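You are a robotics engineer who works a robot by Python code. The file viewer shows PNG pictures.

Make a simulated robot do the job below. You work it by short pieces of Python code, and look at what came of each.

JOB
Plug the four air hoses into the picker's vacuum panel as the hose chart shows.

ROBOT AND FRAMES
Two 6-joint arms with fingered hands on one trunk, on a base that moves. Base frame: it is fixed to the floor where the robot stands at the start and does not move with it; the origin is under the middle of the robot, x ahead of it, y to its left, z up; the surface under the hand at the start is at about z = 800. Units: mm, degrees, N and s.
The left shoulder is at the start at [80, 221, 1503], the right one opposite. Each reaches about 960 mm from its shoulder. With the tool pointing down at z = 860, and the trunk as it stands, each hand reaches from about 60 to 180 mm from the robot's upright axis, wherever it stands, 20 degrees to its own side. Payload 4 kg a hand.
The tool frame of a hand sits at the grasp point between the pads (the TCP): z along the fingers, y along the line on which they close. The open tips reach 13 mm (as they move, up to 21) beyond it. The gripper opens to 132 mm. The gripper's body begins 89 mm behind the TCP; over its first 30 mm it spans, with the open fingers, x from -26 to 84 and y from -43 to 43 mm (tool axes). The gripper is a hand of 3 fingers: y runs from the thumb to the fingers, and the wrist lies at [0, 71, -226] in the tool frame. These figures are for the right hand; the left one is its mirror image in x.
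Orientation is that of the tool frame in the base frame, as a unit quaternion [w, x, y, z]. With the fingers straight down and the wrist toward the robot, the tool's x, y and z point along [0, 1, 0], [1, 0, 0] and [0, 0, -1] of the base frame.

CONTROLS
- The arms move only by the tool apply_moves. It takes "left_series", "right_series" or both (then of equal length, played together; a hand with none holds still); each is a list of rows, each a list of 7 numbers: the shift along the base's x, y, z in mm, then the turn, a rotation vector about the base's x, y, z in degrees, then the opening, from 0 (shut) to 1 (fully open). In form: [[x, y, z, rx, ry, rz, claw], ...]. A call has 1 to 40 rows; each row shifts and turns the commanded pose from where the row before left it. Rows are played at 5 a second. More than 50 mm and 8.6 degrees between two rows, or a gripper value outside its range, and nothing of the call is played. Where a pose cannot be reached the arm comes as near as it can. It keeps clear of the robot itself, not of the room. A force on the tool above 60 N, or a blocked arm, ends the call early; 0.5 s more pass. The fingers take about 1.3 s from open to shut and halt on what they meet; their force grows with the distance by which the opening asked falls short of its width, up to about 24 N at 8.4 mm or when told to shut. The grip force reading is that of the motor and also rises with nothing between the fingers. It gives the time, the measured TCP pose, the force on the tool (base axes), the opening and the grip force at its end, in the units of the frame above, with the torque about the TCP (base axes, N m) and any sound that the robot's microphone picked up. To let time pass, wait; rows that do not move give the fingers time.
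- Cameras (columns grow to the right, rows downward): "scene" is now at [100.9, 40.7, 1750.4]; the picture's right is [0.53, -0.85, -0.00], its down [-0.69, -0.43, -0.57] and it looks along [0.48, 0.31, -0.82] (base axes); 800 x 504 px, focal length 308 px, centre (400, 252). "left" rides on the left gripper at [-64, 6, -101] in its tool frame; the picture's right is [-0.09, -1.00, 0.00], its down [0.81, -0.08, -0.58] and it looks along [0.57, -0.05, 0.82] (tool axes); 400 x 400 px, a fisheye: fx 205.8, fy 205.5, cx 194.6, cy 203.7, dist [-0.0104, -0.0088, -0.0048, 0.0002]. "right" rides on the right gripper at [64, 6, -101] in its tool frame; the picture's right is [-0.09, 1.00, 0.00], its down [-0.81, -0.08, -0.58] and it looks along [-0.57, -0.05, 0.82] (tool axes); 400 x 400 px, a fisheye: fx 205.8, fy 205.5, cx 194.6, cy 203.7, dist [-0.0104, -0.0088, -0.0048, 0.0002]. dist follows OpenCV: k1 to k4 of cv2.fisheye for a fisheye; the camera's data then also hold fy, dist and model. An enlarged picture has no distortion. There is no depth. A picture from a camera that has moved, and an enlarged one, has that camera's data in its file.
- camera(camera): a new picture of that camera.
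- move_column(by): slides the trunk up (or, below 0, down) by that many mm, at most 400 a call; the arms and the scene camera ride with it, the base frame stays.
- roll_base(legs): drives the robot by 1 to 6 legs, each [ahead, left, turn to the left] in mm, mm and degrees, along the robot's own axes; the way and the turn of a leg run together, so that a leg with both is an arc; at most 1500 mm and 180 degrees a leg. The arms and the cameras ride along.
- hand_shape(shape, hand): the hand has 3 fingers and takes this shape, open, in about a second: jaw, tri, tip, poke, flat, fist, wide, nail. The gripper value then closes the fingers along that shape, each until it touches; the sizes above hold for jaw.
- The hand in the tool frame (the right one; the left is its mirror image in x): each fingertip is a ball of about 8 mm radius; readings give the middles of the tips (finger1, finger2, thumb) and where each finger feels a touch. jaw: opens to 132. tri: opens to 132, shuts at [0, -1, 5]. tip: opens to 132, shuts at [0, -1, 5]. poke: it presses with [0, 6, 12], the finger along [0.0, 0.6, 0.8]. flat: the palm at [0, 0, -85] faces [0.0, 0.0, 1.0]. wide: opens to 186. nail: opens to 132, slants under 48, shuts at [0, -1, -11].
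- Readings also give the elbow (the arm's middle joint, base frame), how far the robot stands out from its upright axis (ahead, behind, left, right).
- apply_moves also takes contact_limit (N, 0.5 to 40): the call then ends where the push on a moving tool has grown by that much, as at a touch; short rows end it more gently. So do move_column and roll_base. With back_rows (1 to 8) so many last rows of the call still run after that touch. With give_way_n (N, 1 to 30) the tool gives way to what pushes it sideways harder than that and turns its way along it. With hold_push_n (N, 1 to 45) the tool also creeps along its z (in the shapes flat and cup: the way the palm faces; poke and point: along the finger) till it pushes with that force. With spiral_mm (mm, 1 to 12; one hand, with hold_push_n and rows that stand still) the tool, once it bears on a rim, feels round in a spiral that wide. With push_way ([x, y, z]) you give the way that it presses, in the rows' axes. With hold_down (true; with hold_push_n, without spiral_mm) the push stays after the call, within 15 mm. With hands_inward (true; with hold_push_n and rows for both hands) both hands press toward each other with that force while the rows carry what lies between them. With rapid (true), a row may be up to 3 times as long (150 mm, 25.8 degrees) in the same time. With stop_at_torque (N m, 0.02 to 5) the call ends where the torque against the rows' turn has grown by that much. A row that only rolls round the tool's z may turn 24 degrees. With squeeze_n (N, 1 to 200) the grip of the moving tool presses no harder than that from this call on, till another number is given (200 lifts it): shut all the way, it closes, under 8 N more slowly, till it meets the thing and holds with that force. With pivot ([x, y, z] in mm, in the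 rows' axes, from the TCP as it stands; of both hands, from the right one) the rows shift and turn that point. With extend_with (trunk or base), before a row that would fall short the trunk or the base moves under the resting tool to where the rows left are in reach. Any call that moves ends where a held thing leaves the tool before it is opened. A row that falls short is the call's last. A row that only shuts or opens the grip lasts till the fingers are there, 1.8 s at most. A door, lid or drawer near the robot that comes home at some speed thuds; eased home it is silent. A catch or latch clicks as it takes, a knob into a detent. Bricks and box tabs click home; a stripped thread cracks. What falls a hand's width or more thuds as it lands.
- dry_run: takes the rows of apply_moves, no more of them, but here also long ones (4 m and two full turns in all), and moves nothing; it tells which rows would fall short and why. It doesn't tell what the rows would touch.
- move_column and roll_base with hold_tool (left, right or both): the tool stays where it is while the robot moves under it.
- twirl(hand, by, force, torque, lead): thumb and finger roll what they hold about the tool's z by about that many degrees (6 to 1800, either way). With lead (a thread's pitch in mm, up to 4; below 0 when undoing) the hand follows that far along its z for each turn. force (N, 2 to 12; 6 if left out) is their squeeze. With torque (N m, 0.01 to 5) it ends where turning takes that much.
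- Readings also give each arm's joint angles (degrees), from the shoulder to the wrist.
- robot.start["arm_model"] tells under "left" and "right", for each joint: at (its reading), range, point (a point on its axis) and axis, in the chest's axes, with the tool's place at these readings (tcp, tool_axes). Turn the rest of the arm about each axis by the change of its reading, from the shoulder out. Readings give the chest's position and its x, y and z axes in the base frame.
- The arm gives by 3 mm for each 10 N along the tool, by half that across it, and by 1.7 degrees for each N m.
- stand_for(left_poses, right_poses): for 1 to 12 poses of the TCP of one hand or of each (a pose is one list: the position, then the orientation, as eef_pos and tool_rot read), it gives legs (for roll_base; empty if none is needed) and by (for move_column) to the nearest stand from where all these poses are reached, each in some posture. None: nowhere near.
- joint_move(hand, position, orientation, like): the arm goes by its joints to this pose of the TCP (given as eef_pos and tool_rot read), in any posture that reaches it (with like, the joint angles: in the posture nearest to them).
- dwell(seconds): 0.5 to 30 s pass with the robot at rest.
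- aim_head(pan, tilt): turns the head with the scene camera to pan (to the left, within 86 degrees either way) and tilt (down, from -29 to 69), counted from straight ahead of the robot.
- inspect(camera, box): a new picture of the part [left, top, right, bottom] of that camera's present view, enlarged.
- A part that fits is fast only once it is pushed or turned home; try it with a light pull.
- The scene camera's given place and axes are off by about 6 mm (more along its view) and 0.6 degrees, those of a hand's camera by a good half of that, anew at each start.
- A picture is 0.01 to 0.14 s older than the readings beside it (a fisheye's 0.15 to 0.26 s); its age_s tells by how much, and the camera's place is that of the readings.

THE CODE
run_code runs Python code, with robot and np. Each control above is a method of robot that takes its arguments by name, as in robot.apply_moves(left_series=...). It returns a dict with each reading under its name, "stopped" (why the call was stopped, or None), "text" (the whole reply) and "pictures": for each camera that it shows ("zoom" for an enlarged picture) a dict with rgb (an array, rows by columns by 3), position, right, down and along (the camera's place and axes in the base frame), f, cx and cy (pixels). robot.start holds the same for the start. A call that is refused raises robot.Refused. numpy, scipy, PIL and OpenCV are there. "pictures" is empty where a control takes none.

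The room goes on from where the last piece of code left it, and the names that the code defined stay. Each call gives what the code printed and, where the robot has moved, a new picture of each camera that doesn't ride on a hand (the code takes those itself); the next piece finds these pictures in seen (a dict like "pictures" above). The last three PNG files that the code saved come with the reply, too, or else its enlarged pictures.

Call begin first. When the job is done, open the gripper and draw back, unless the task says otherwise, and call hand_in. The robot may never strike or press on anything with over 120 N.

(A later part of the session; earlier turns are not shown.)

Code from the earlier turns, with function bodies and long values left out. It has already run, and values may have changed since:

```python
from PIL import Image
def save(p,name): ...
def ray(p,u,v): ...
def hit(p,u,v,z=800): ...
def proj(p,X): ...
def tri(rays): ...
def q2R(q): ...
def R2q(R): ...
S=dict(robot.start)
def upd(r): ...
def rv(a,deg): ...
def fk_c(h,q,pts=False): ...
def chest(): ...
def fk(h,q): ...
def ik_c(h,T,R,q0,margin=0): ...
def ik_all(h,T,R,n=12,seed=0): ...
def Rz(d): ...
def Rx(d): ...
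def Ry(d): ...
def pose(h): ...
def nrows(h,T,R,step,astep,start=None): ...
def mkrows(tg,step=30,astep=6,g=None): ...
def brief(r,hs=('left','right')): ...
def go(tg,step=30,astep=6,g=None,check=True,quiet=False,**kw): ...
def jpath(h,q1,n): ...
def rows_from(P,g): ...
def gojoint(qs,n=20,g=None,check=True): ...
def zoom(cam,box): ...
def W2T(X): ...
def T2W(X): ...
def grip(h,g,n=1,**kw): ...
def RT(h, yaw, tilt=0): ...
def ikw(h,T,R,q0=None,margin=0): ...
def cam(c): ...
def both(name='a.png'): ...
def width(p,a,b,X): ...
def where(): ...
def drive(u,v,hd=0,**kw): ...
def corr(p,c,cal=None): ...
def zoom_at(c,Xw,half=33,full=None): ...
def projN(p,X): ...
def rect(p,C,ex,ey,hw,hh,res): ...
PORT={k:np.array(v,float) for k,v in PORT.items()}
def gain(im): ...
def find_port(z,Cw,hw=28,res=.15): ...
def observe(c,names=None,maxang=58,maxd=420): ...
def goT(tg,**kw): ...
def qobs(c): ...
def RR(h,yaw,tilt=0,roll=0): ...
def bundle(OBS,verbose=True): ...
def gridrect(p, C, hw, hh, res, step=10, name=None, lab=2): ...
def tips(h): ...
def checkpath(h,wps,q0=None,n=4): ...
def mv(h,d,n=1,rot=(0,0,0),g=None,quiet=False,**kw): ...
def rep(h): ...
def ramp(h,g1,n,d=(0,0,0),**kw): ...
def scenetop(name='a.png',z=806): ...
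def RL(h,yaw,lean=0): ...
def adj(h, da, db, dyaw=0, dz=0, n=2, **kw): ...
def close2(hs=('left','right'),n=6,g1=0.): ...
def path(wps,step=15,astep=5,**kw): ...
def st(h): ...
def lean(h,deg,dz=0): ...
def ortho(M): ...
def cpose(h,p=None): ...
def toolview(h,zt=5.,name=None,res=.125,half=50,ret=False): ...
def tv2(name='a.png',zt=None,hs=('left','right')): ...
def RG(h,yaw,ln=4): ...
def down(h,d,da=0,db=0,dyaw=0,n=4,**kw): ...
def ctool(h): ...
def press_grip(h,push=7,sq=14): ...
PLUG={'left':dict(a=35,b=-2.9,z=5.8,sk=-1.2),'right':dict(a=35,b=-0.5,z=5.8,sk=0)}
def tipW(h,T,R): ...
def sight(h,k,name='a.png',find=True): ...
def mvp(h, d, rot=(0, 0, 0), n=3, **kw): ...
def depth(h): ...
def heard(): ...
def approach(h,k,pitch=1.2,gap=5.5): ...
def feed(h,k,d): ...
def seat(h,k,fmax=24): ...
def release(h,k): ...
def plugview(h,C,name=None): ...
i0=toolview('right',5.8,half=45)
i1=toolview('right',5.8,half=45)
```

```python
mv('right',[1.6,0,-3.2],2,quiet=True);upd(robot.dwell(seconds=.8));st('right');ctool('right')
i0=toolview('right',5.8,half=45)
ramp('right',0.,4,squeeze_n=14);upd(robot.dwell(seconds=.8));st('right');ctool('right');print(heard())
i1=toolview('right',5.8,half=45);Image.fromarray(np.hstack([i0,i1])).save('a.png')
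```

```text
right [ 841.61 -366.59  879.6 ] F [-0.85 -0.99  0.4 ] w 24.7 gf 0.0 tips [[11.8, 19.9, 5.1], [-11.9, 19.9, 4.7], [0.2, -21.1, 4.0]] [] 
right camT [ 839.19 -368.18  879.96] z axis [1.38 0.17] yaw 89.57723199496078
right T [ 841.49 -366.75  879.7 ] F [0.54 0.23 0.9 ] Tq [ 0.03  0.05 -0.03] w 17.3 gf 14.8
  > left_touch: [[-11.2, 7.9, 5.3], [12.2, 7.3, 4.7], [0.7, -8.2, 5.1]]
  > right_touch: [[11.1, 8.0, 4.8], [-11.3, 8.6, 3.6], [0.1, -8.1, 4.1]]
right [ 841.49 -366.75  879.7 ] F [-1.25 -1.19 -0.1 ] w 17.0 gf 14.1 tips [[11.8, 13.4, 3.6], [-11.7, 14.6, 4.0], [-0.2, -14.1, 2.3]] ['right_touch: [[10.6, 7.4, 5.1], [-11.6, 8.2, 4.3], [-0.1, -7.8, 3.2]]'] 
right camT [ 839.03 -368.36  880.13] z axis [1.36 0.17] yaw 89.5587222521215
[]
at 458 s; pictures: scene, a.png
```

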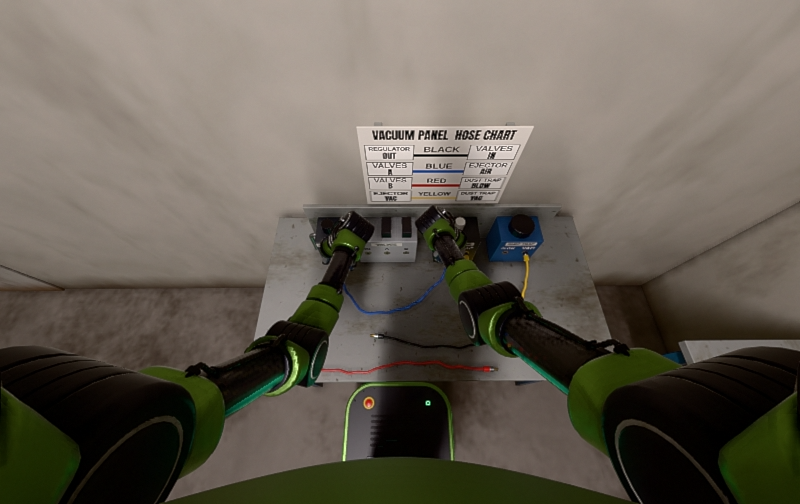

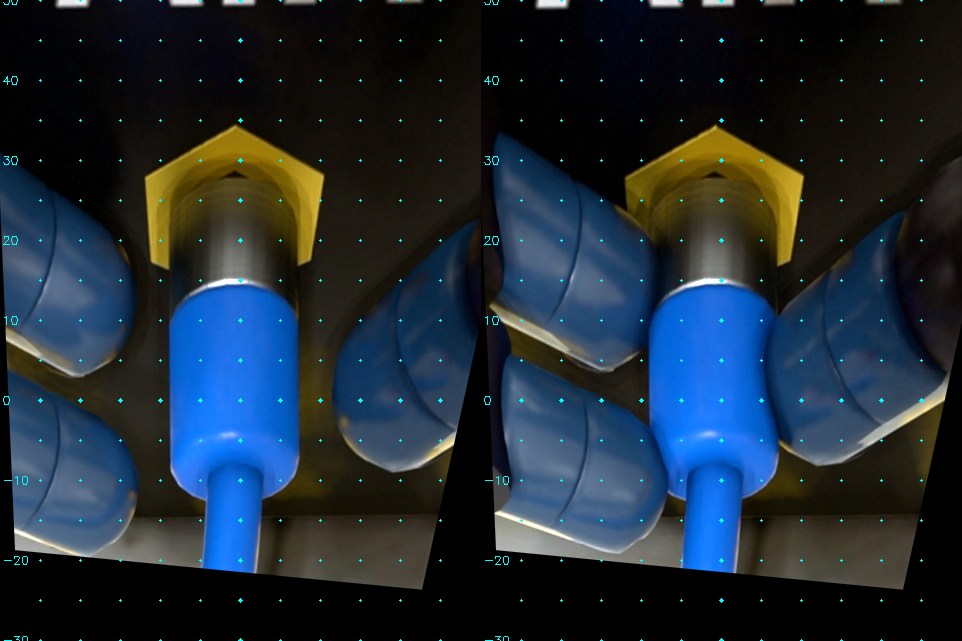

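```python
def seat(h,k,fmax=25,pre=3):
    if pre: mv(h,[pre,0,0],3,quiet=True,contact_limit=6)
    grip(h,0.,3,squeeze_n=200);snap=False;upd(robot.dwell(seconds=.5));F=W2T(S[h+'_contact_force'])
    for i in range(18):
        side=np.clip(np.where(np.abs(F[1:])>1,F[1:]*.25,0),-1,1)
        mv(h,[1.5,*side],2,quiet=True);hd=heard();s=S['stopped']
        upd(robot.dwell(seconds=.6));hd+=heard();F=W2T(S.get(h+'_mean force',S[h+'_contact_force']));print(i,depth(h),F,W2T(S[h+'_torque']),hd,s or '')
        if any('snap' in x for x in hd): snap=True;break
        if np.linalg.norm(F)>fmax or s: break
    i0=toolview(h,5)
    if snap:
        mv(h,[F[0]/2.7,0,0],4,quiet=True)
        for i in range(9):
            mv(h,[-1,0,0],1,quiet=True);hd=heard();upd(robot.dwell(seconds=.5));F=W2T(S[h+'_contact_force']);print('pull',depth(h),F,hd+heard())
            if F[0]>6: break
        i1=toolview(h,5);Image.fromarray(np.hstack([i0,i1])).save('a.png')
        mv(h,[F[0]/4,0,0],2,quiet=True)
    else: Image.fromarray(i0).save('a.png')
    return snap
PLUG['right'].update(a=38,z=4.5)
ok=seat('right','AIR',pre=0);print(ok)
```

```text
0 [ 878.37 -366.85  876.41] [-2.63  0.05 -0.2 ] [ 0.03  0.03 -0.03] [] 
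1 [ 877.89 -368.16  877.29] [-7.3   0.44  0.13] [-0.    0.06 -0.01] [] 
2 [ 878.13 -368.26  876.73] [-10.13   0.11   0.88] [-0.02  0.05  0.02] ['heard: snap'] 
pull [ 877.36 -368.04  875.72] [ 1.13 -1.33 -0.4 ] []
pull [ 877.16 -367.84  875.85] [ 3.8  -0.06 -0.7 ] []
pull [ 877.16 -367.83  875.85] [ 3.23 -0.51  0.4 ] []
pull [ 878.17 -367.74  877.02] [ 5.19 -0.71 -0.1 ] []
pull [ 878.09 -367.57  877.08] [ 6.82 -1.53  0.  ] []
True
at 470 s; pictures: scene, a.png
```

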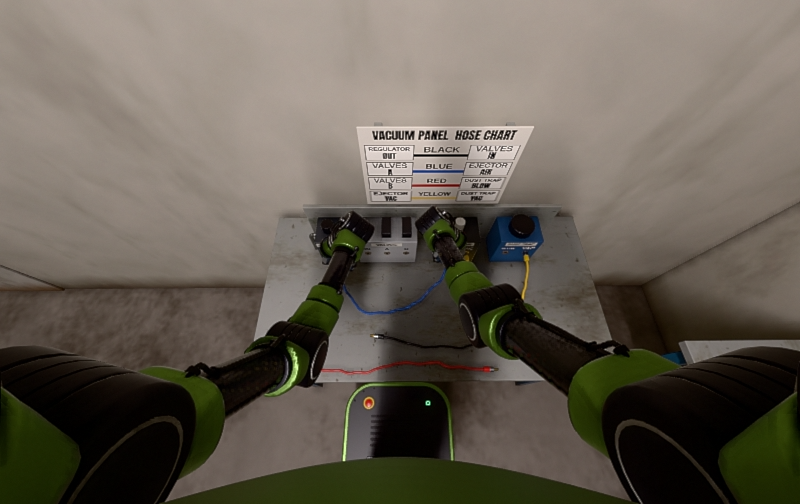

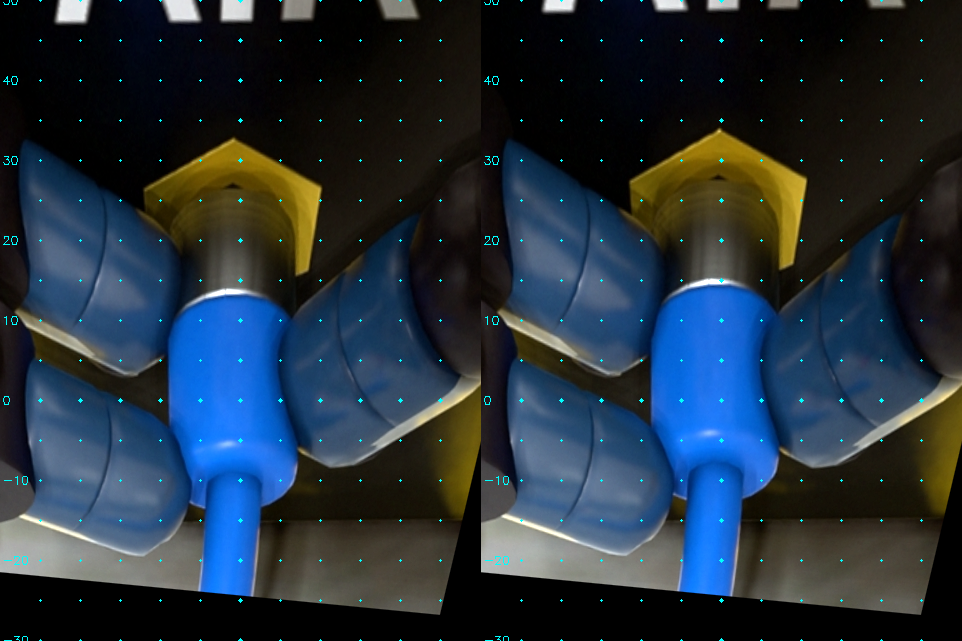

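```python
def firm(h,f=15):
    for i in range(8):
        F=W2T(S[h+'_contact_force'])
        if -F[0]>f-1.5: break
        mv(h,[min(4,(f+F[0])/2.7),0,0],3,quiet=True);upd(robot.dwell(seconds=.5))
    F=W2T(S[h+'_contact_force']);print('firm',F,W2T(S[h+'_torque']));im=toolview(h,5)
    mv(h,[F[0]/2.4,0,0],4,quiet=True);upd(robot.dwell(seconds=.5));print(W2T(S[h+'_contact_force']));return im
im=firm('right');Image.fromarray(im).save('c.png')
release('right','AIR')
path([{'right':([735,-520,965],RL('right',90,0))}],step=25)
path([{'left':([797,-166,882.5],RL('left',-90,0))}],step=12)
upd(robot.dwell(seconds=.7));st('left');toolview('left',5,'a.png');
```

```text
firm [-14.3   -0.04   3.2 ] [ 0.03 -0.1   0.15]
[-1.88  2.5   0.5 ]
right T [ 842.  -369.6  880.7] F [-1.02  0.13 -0.3 ] Tq [ 0.03 -0.01 -0.02] w 31.3 gf 0.1
  > left_touch: [[-10.3, 8.3, 5.0], [12.5, 7.7, 6.6], [-0.1, -7.4, 4.7]]
right [ 807.13 -368.93  933.2 ] F [-0.61 -0.67  0.  ] w 30.8 gf 0.0 tips [[12.0, 21.8, 4.7], [-12.3, 21.6, 5.3], [-0.2, -23.9, 4.6]] [] 
tip [ 843.25 -368.12  929.97] dir yaw,pitch [-0.16  1.37]
right [ 734.3  -521.28  965.8 ] F [-0.74  0.17 -0.2 ] 30.8 0.1 [  3.   1.  93. -40. -91. -96.]
left [ 796.64 -169.02  883.2 ] F [ 0.23 -1.04  0.3 ] 13.1 14.1 [-29.  28.  41. -34. -91. -54.]
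left [ 796.82 -168.78  883.3 ] F [-0.1  0.2  1.3] w 13.1 gf 13.8 tips [[-11.7, 13.2, 3.8], [12.0, 13.5, 4.7], [0.2, -14.1, 3.5]] ['left_touch: [[-10.9, 8.0, 5.2], [11.8, 7.7, 6.3], [-0.3, -8.3, 5.3]]']
at 488 s; pictures: scene, c.png, b.png, a.png
```

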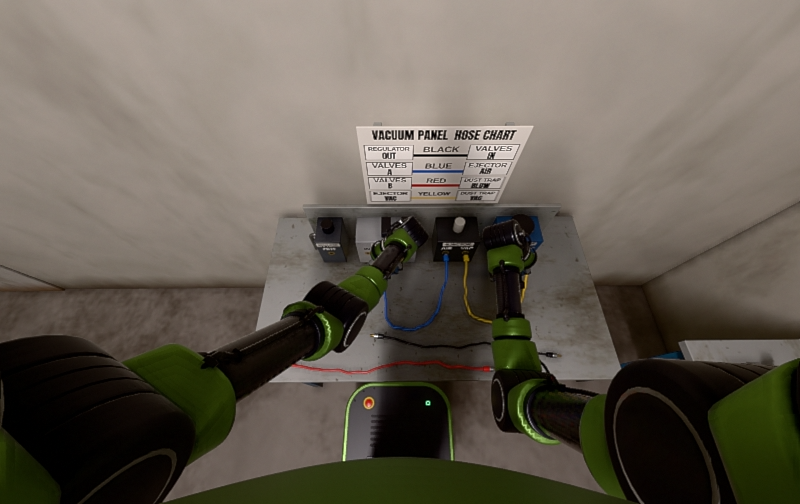

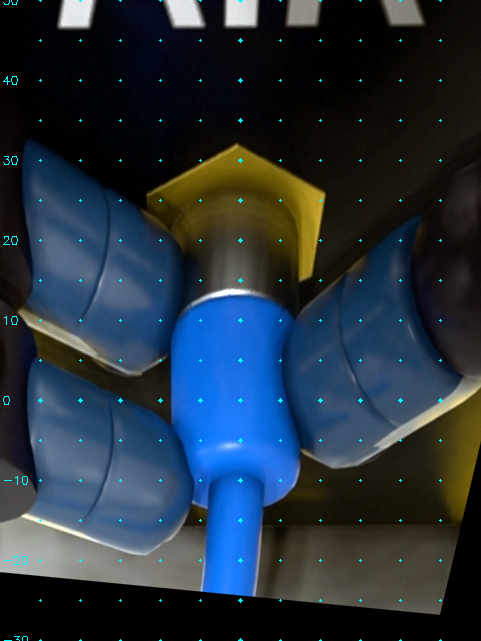

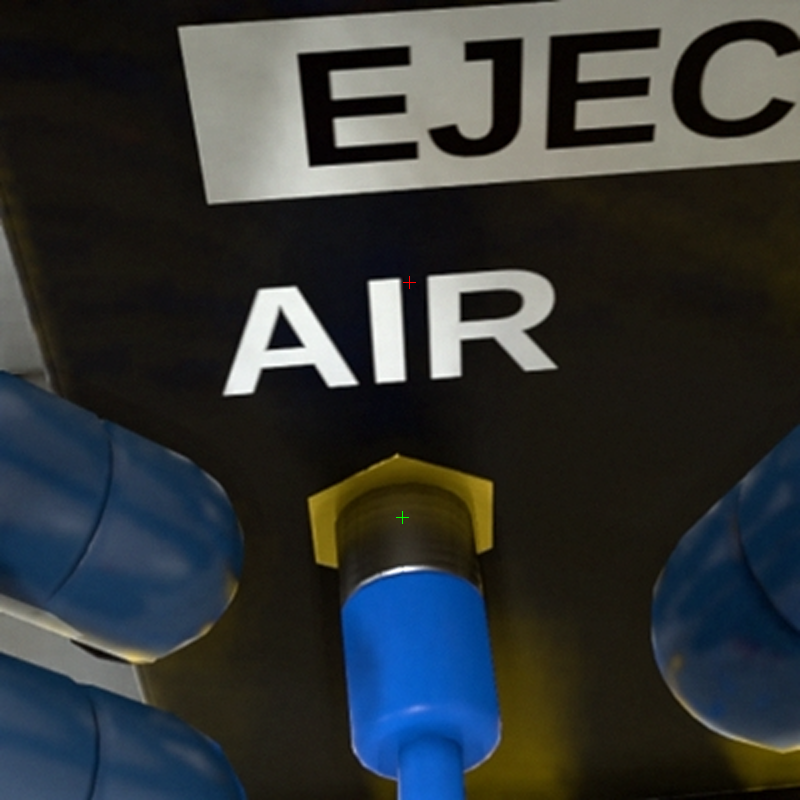

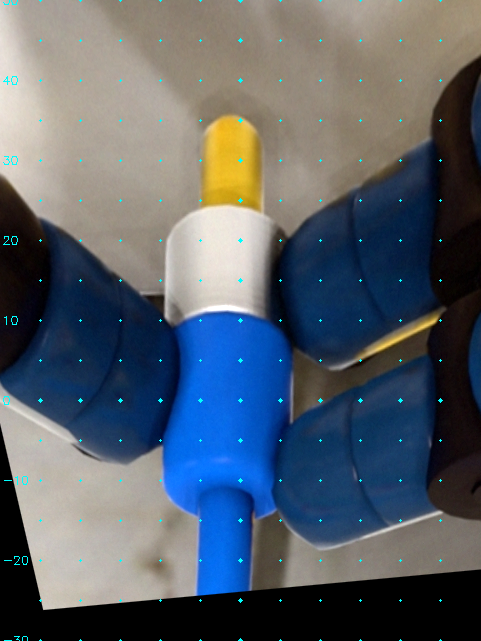

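```python
r=upd(robot.move_column(by=-50,hold_tool='both'));print(r['stopped'],r['left_joint angles'],r['right_joint angles'])
upd(robot.dwell(seconds=.7))
PLUG['left'].update(a=35.5,b=-1.0,sk=0.6)
d=approach('left','A');feed('left','A',d)
```

```text
None [-29.2, 23.4, 0.0, 57.6, -34.8, -101.2, -60.9] [3.1, 1.6, 0.0, 100.8, -40.5, -97.3, -100.9]
tip [ 832.13 -166.74  877.61] dir yaw,pitch [-0.38 -0.12]
port seen [ 861.9  -165.05  876.98] vs map [0.   1.21 1.21] score 0.74 dia 8.92 port-tip [29.77  1.69 -0.63]
tip [ 854.81 -165.94  876.46] dir yaw,pitch [-0.37  0.99]
port seen [ 861.9  -166.43  875.46] vs map [ 0.   -0.17 -0.31] score 0.7 dia 9.09 port-tip [ 7.09 -0.49 -1.  ]
tip [ 854.08 -165.86  876.43] dir yaw,pitch [-0.5   1.02]
port seen [ 861.9  -165.62  874.61] vs map [ 0.    0.64 -1.16] score 0.7 dia 9.12 port-tip [ 7.82  0.24 -1.82]
tip [ 854.4  -165.35  874.23] dir yaw,pitch [-0.37  1.08]
port seen [ 861.9  -165.15  875.55] vs map [ 0.    1.11 -0.22] score 0.71 dia 9.03 port-tip [7.49 0.2  1.33]
fed [ 869.32 -165.17  874.43] [-4.    0.46 -0.6 ] None
tip [ 869.32 -165.17  874.43] dir yaw,pitch [-0.41  0.86]
at 500 s; pictures: scene, a.png, b.png
```

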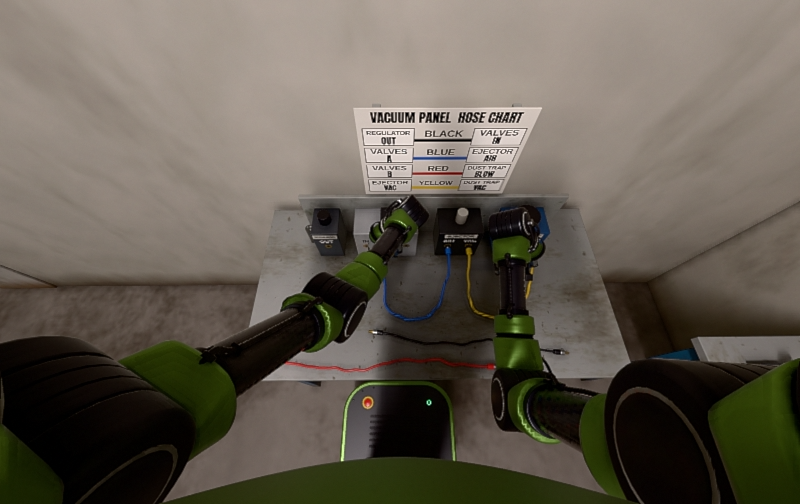

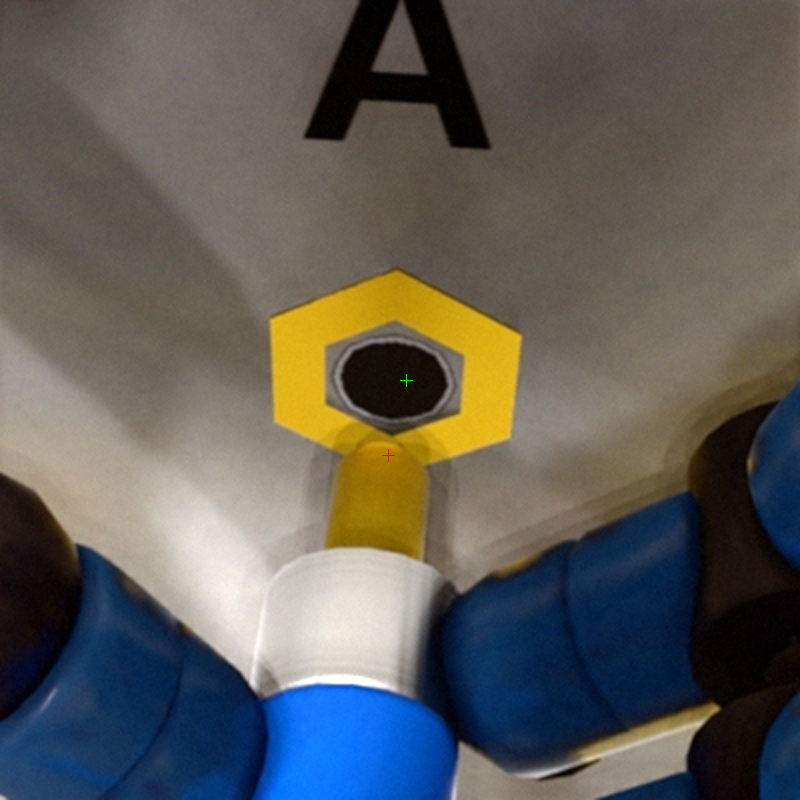

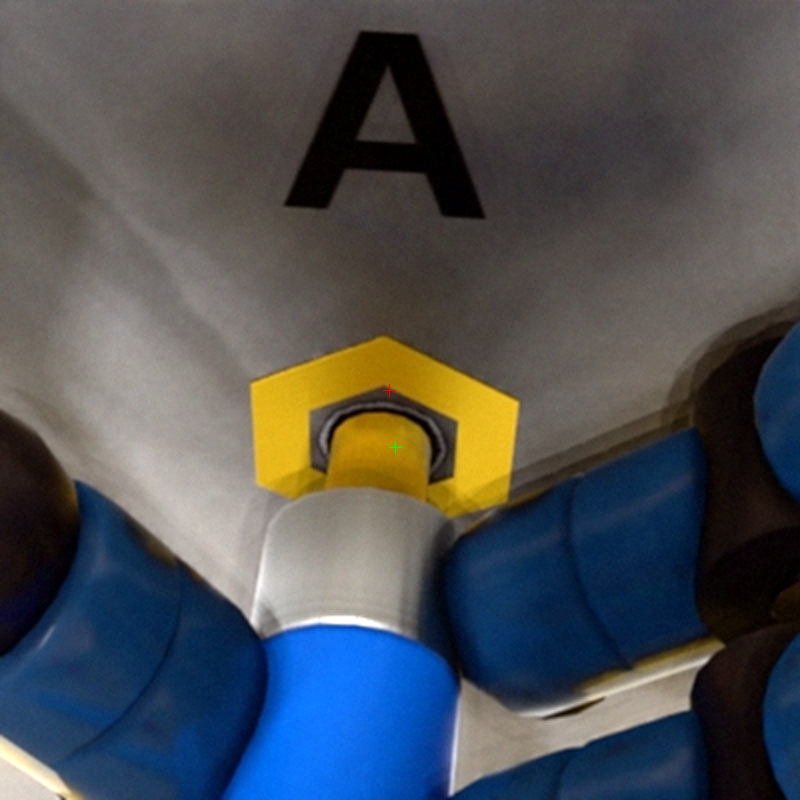

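```python
ok=seat('left','A',fmax=22);print(ok)
```

```text
0 [ 872.72 -165.36  875.42] [-5.43  0.54  0.89] [0.01 0.01 0.02] [] 
1 [ 874.66 -165.08  874.63] [-6.68  0.47  0.94] [0.02 0.05 0.  ] [] 
2 [ 874.93 -166.27  876.1 ] [-8.22  0.99  0.24] [-0.    0.03  0.07] [] 
3 [ 875.25 -166.06  875.84] [-10.28  -0.54   1.27] [-0.06  0.04  0.  ] [] 
4 [ 876.26 -164.58  875.58] [-11.54  -0.11   1.06] [-0.03  0.03  0.  ] [] 
5 [ 877.63 -166.18  874.8 ] [-14.29  -0.06   1.15] [0.   0.02 0.  ] [] 
6 [ 879.57 -165.37  873.84] [-16.86   0.17   1.76] [-0.05 -0.16 -0.19] [] 
7 [ 879.8  -165.3   873.75] [-17.86   0.48   2.27] [-0.03 -0.24 -0.27] [] 
8 [ 878.82 -165.72  874.48] [-19.47   0.03   1.01] [ 0.01 -0.24 -0.35] [] 
9 [ 879.14 -165.91  874.51] [-23.46   1.17  -0.23] [-0.02 -0.35 -0.41] [] 
False
at 515 s; pictures: scene, a.png
```

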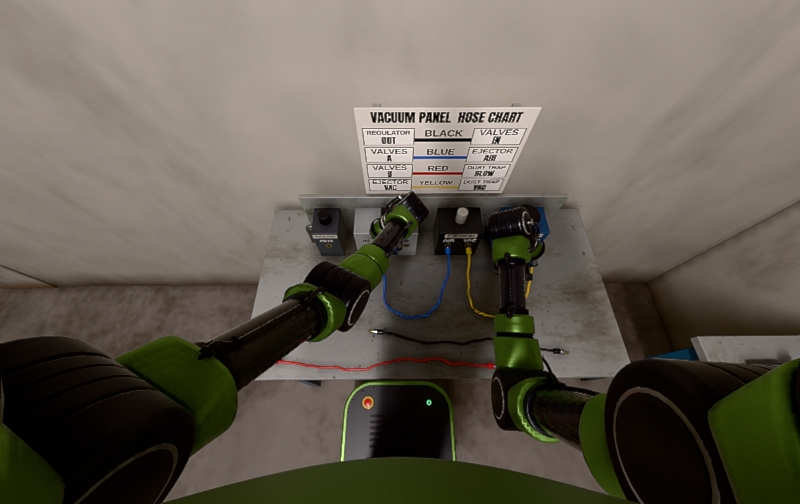

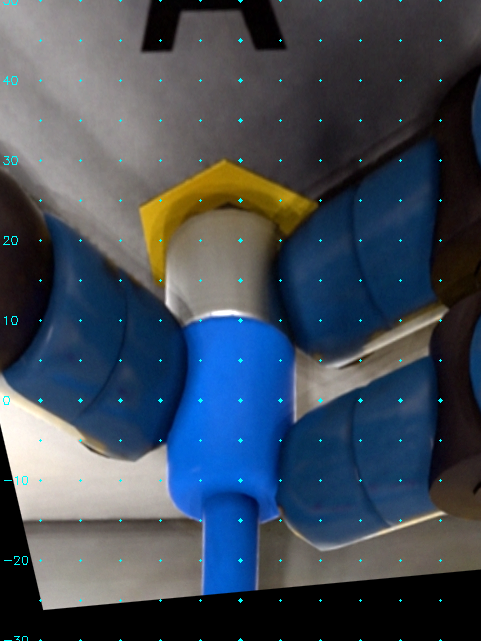

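```python
def avgT(h): return (W2T(cpose(h)[0])+W2T(S[h+'_eef_pos']))/2
def regrip(h,k,back=2.5):
    F=W2T(S[h+'_contact_force']);mv(h,[F[0]/2.3,0,0],4,quiet=True);upd(robot.dwell(seconds=.5));print(W2T(S[h+'_contact_force']))
    ramp(h,0.18,3);upd(robot.dwell(seconds=.5))
    mv(h,[-back,0,0],2,quiet=True);upd(robot.dwell(seconds=.7))
    for it in range(3):
        e=np.array([840.2,PORT[k][1]+(-1.0 if h=='left' else -0.7),880.6])-avgT(h);print('err',e,W2T(S[h+'_contact_force']))
        if np.abs(e).max()<1.0: break
        mv(h,e*.8,2,quiet=True);upd(robot.dwell(seconds=.7))
    return toolview(h,5,'a.png',half=45)
regrip('left','A');
```

```text
[-1.78  1.8  -4.1 ]
left T [ 842.04 -167.01  880.  ] F [-1.11  0.69  0.6 ] Tq [-0.03 -0.04 -0.02] w 22.4 gf 0.0
  > left_touch: [-, [20.4, 44.2, -47.3], -]
err [ 0.05  0.5  -2.08] [-0.3  0.1  0.3]
err [ 0.36 -1.01  0.22] [ 0.19 -1.26 -0.3 ]
err [-1.1   0.97 -0.5 ] [0.56 0.09 0.3 ]
at 525 s; pictures: scene, a.png
```

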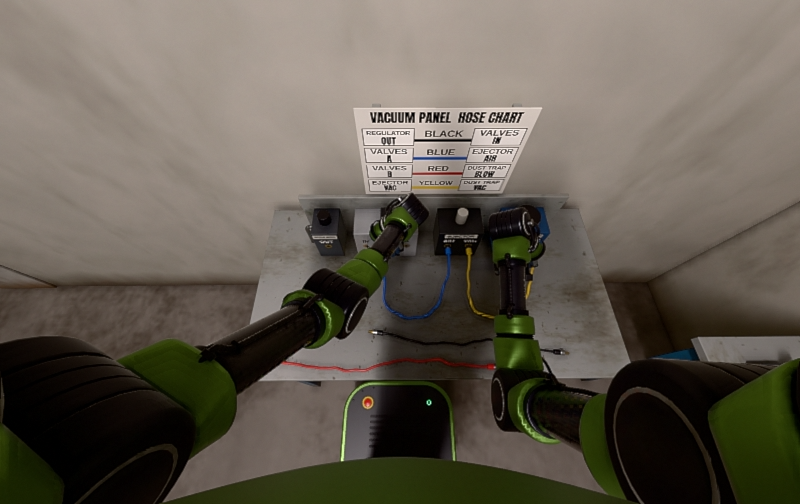

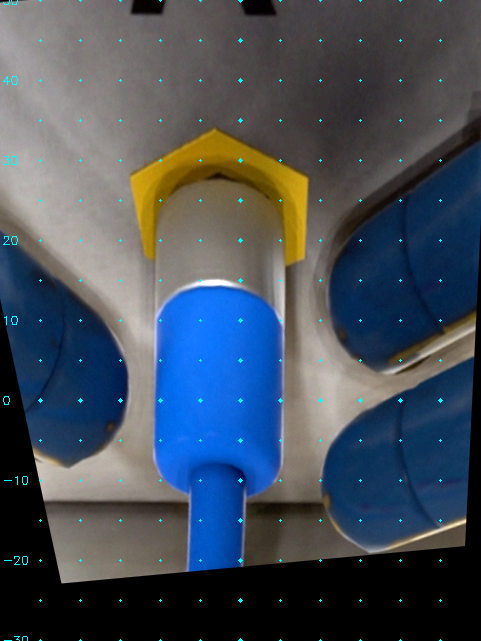

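```python
ramp('left',0.,4,squeeze_n=14);upd(robot.dwell(seconds=.6));PLUG['left'].update(a=38,z=4.8)
ok=seat('left','A',pre=0);print(ok)
if ok: Image.fromarray(firm('left',14)).save('c.png')
```

```text
left T [ 839.14 -167.24  880.9 ] F [-0.82 -0.27 -0.3 ] Tq [ 0.02 -0.01  0.01] w 15.2 gf 13.8
  > left_touch: [[-9.4, 7.7, 5.4], [11.4, 8.2, 4.9], [-0.2, -8.0, 3.8]]
0 [ 877.39 -166.76  876.94] [-2.29 -1.1   0.01] [ 0.    0.02 -0.04] [] 
1 [ 877.08 -166.1   875.87] [-7.64 -1.24  0.85] [-0.01  0.06  0.  ] [] 
2 [ 877.33 -166.01  875.71] [-9.83 -1.44  1.24] [-0.01  0.03 -0.05] ['heard: snap'] 
pull [ 877.85 -167.68  875.95] [ 5.07 -0.87  0.9 ] []
pull [ 877.68 -167.72  876.26] [ 6.08  0.   -0.1 ] []
True
firm [-14.62  -2.17   2.3 ] [ 0.02 -0.13 -0.19]
[-2.26  1.66  0.4 ]
at 542 s; pictures: scene, a.png, c.png
```

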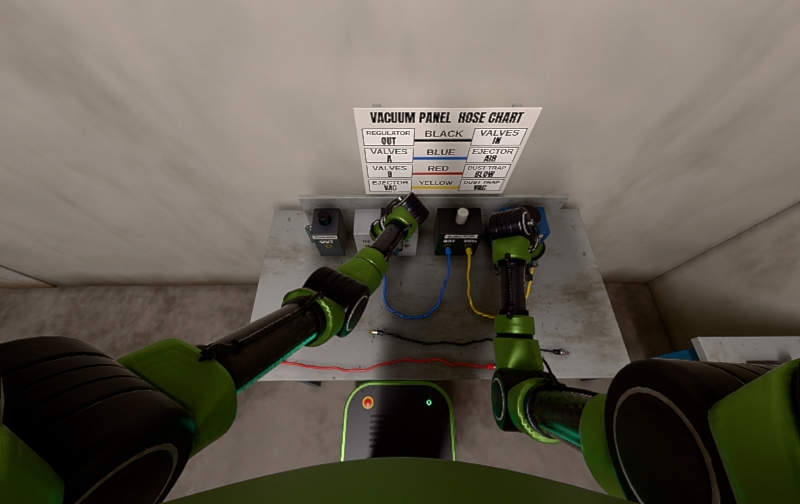

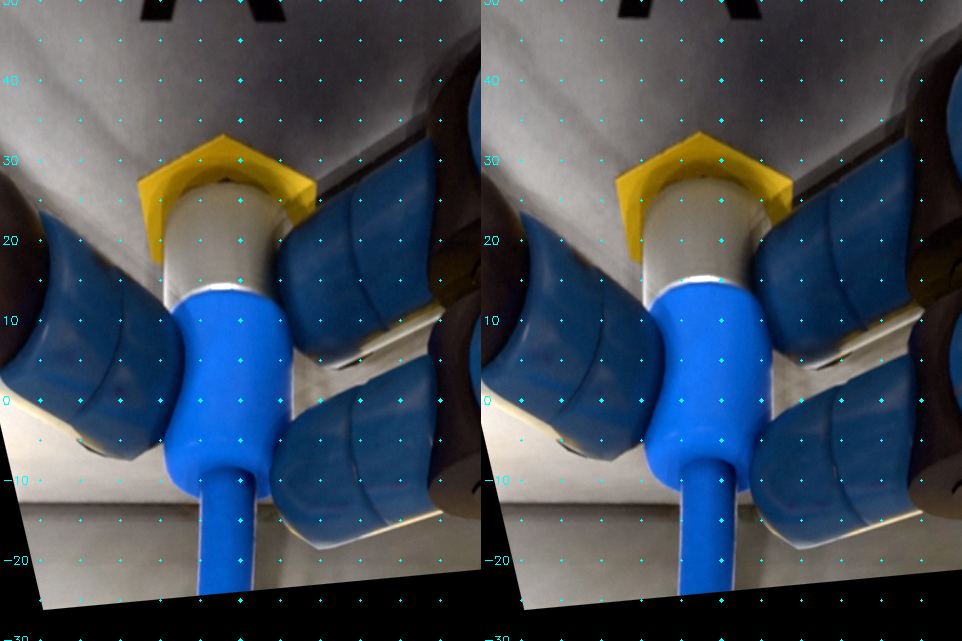

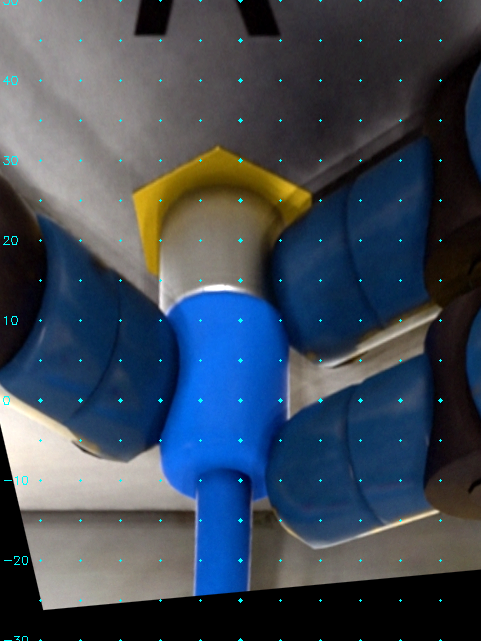

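```python
release('left','A')
path([{'left':([700,60,910],RL('left',-85,0)),'right':([660,-470,925],RL('right',88,0))}],step=25)
r=upd(robot.move_column(by=50));print(r['trunk travel left (down, up)'])
drive(140,-410)
upd(robot.dwell(seconds=.5));zz=scenetop('a.png')
```

```text
left T [ 841.57 -167.66  880.8 ] F [-2.23 -0.84 -0.3 ] Tq [ 0.   -0.08 -0.11] w 28.6 gf 0.0
  > left_touch: [-, [20.5, 46.7, -48.9], -]
left [ 807.75 -167.75  934.4 ] F [-0.08  0.06  0.1 ] w 28.6 gf 0.2 tips [[-11.6, 22.1, 5.1], [12.6, 21.8, 5.1], [-0.3, -24.1, 4.6]] [] 
tip [ 846.3  -166.86  930.32] dir yaw,pitch [-0.25  1.08]
left [699.97  62.55 912.8 ] F [ 0.19  0.6  -0.1 ] 28.6 0.0 [ -4.  -3.  97. -40. -99. -85.]
right [ 658.87 -470.09  924.2 ] F [ 0.22 -0.04  0.2 ] 30.8 0.1 [ -5. -10. 106. -40. -98. -89.]
[-833.0, 7.0]
robot (array([ 139.18, -409.84]), -0.19999999999999574) None [ 576.12 -145.76  960.8 ] [ 536.26 -677.2   974.4 ]
at 556 s; pictures: scene, b.png, a.png
```

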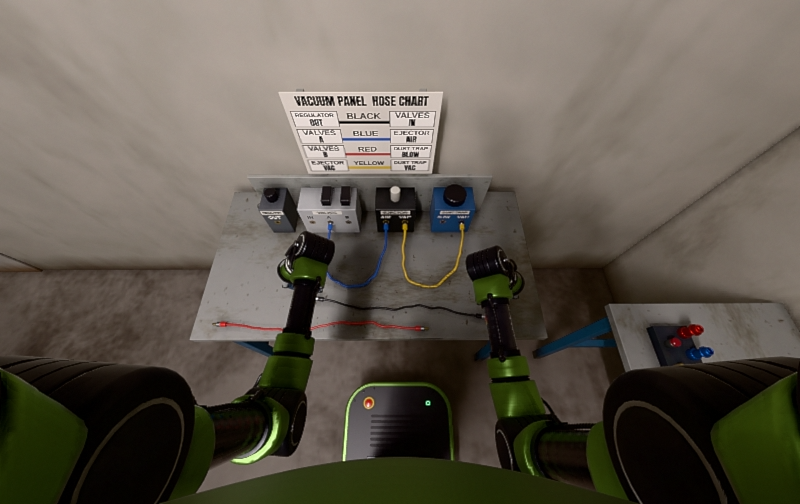

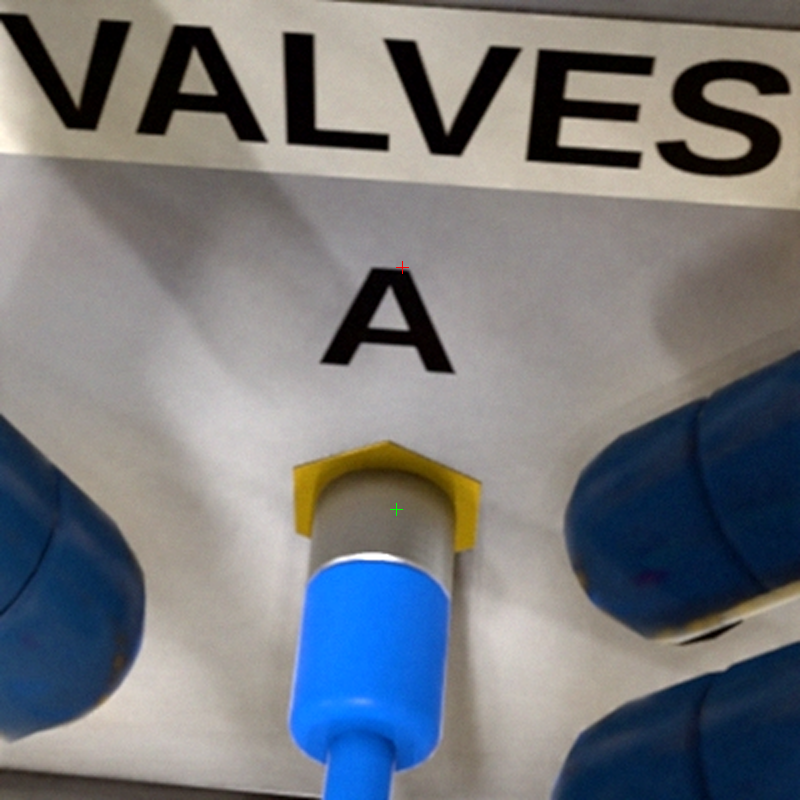

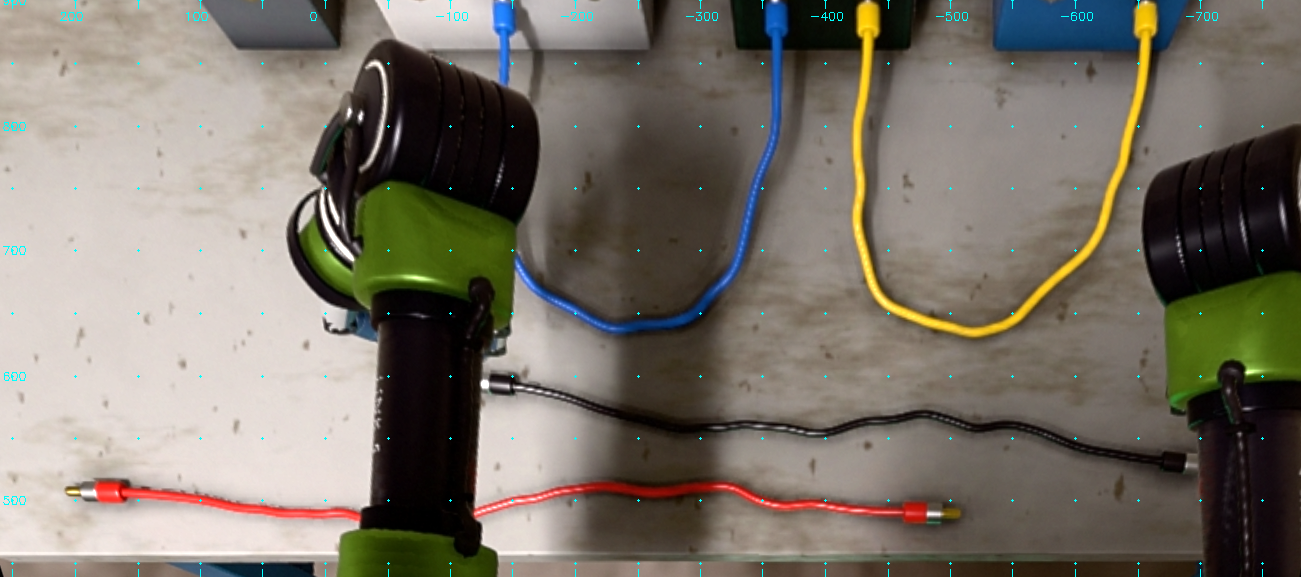

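```python
path([{'left':([585,-145,875],RL('left',-45,3)),'right':([525,-670,875],RL('right',45,5))}],step=15)
upd(robot.dwell(seconds=.6))
Image.fromarray(np.hstack([plugview('left',[592,-135]),plugview('right',[530,-690])])).save('a.png')
```

```text
left [ 585.52 -145.96  874.5 ] F [0.41 0.56 0.  ] 28.6 0.2 [  -0.    6.   73.  -28. -104.  -44.]
right [ 524.23 -670.1   874.4 ] F [-0.04 -0.22  0.6 ] 30.8 0.0 [  -2.   -5.   85.  -27. -105.  -43.]
at 560 s; pictures: scene, a.png
```

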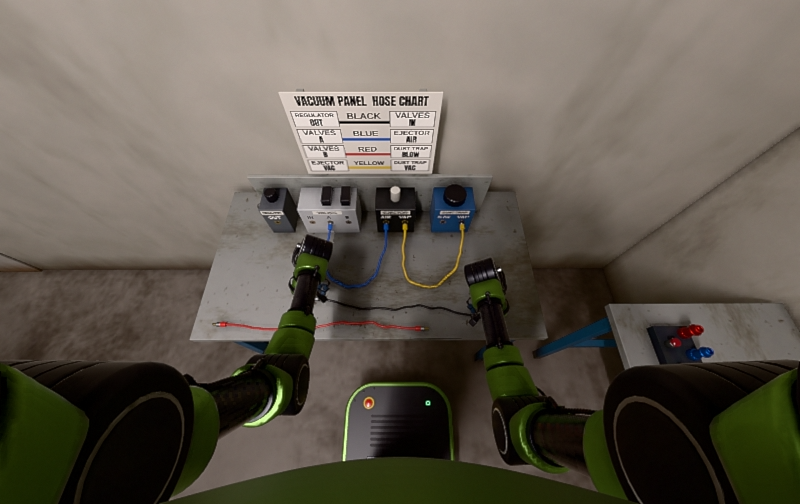

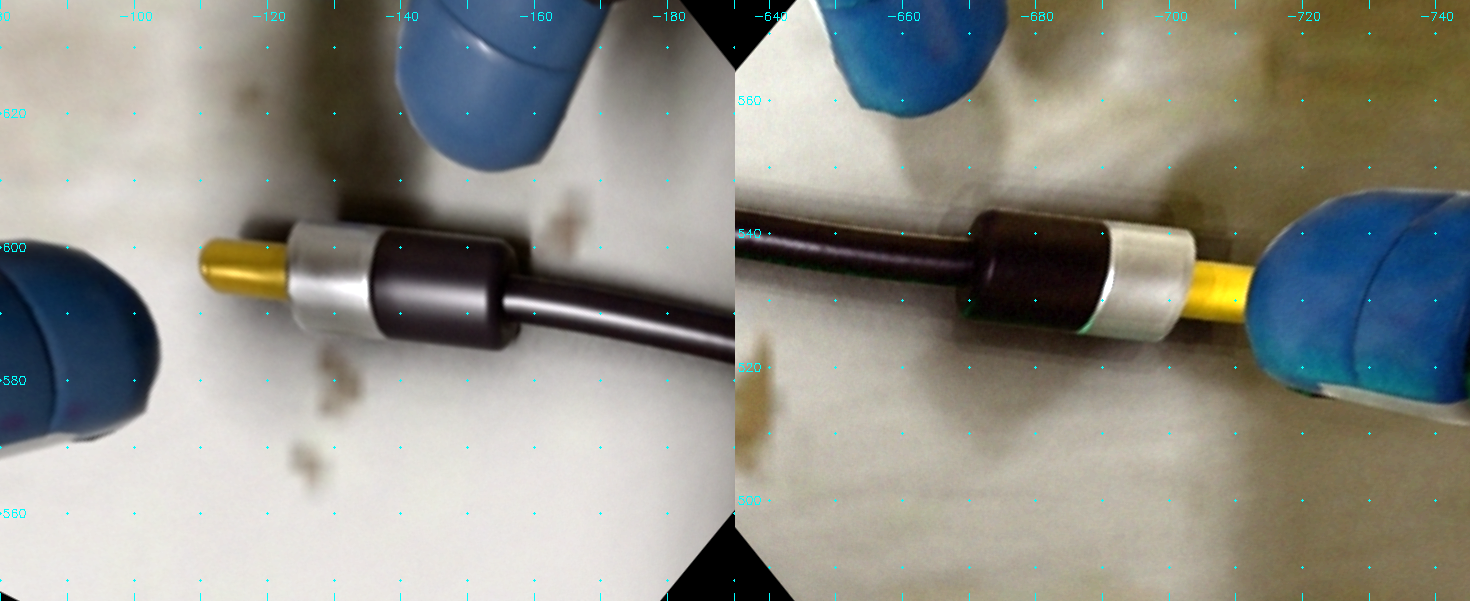

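```python
goT({'left':([595.5,-147,832],RG('left',-5.5,-1)),'right':([534.3,-680,832],RG('right',-6,-1))},step=10,astep=4,g={'left':.24,'right':.24},quiet=True)
down('left',13);down('right',13);upd(robot.dwell(seconds=.6));tv2('a.png');ctool('left');ctool('right')
```

```text
left camT [ 596.04 -147.35  819.5 ] z axis [-1.1   0.08] yaw -5.640147176956134
right camT [ 533.73 -678.96  817.61] z axis [-1.29  0.27] yaw -6.035975811910447
at 567 s; pictures: scene, a.png
```

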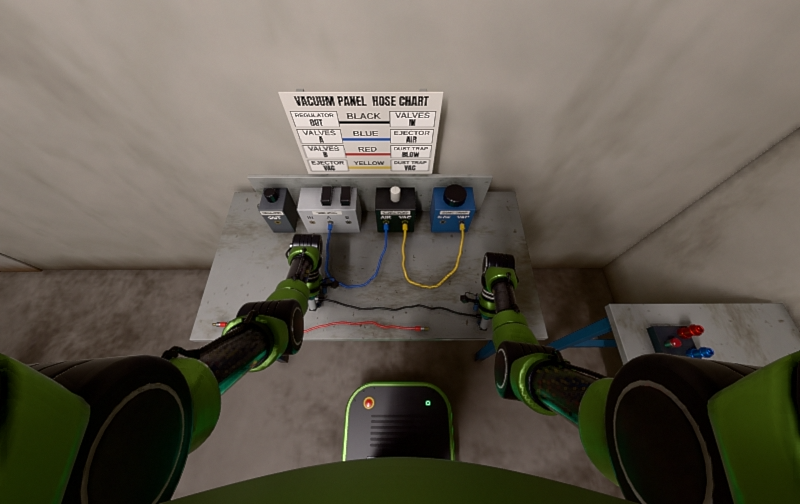

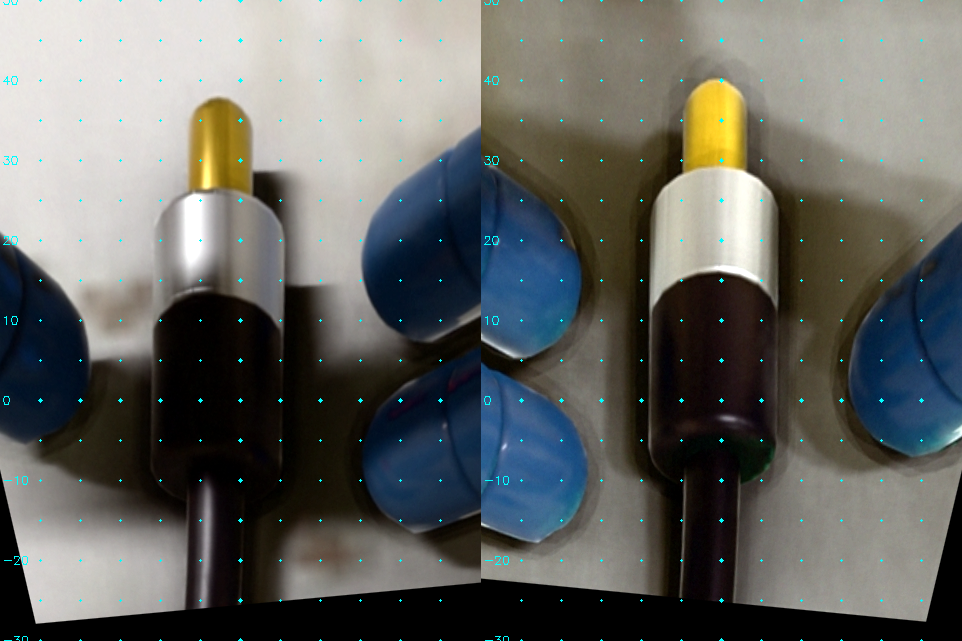

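```python
down('left',1,1.0,-1,n=2);down('right',0,3.0,-0.2,n=2);upd(robot.dwell(seconds=.6));tv2('a.png')
press_grip('left');press_grip('right')
mv('left',[0,0,12],4,quiet=True);mv('right',[0,0,12],4,quiet=True);upd(robot.dwell(seconds=2));st('left');st('right');tv2('b.png',zt=5)
```

```text
left T [ 594.99 -144.73  817.8 ] F [-0.12  0.34  0.5 ] Tq [ 0.03 -0.01 -0.02] w 17.7 gf 0.0
left [ 597.44 -145.78  813.6 ] F [ 0.18 -0.26  6.5 ] w 20.0 gf 0.0 tips [[-12.0, 17.0, 4.9], [12.0, 16.8, 4.9], [-0.3, -18.5, 4.5]] ['left_touch: [[-13.4, 16.0, 14.5], [10.6, 16.3, 14.6], -]'] 
left [ 597.13 -144.69  814.9 ] F [ 1.4  -1.65  4.5 ] w 14.0 gf 14.0 tips [[-11.0, 13.7, 3.0], [12.1, 14.0, 5.0], [0.3, -13.9, 3.2]] ['left_touch: [[-12.6, 8.8, 7.6], [10.5, 10.5, 8.7], [0.2, -8.0, 4.9]]'] 
left camT [ 597.28 -145.51  815.57] z axis [-0.75  0.14] yaw -5.721616358494615
right T [ 534.18 -682.74  817.  ] F [ 0.59 -0.55 -0.4 ] Tq [ 0.03 -0.01 -0.01] w 18.5 gf 0.1
  > left_touch: [[-11.9, 9.1, 6.0], [11.9, 9.8, 8.1], [0.2, -8.1, 4.9]]
right [ 535.33 -682.35  814.1 ] F [0.25 0.68 7.6 ] w 18.9 gf 0.1 tips [[12.2, 17.1, 4.7], [-12.1, 16.8, 5.1], [0.2, -18.9, 3.9]] ['right_touch: [[12.1, 16.1, 14.0], [-10.7, 16.5, 13.3], -]'] 
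right [ 535.63 -682.45  813.6 ] F [ 1.46 -1.57  6.8 ] w 13.4 gf 14.7 tips [[11.6, 14.0, 5.0], [-12.1, 14.2, 5.2], [0.4, -13.1, 3.2]] ['right_touch: [[12.3, 10.0, 8.9], [-10.7, 9.9, 9.1], [0.4, -6.5, 5.2]]'] 
right camT [ 534.59 -683.04  814.82] z axis [-1.07  0.22] yaw -6.108385190632171
left [ 594.19 -145.14  823.8 ] F [ 0.62 -0.33  0.1 ] w 14.2 gf 14.3 tips [[-11.0, 13.7, 3.0], [11.9, 14.3, 3.5], [0.3, -13.9, 3.2]] ['left_touch: [[-10.8, 8.4, 5.4], [11.9, 7.8, 4.6], [-0.1, -7.1, 5.2]]'] 
right [ 533.82 -683.22  823.1 ] F [0.54 0.23 0.2 ] w 13.0 gf 13.5 tips [[11.6, 14.0, 5.0], [-12.1, 14.2, 5.2], [0.4, -13.1, 3.2]] ['right_touch: [[12.4, 7.7, 5.0], [-10.9, 7.6, 6.4], [1.0, -6.4, 5.6]]']
at 584 s; pictures: scene, a.png, b.png
```

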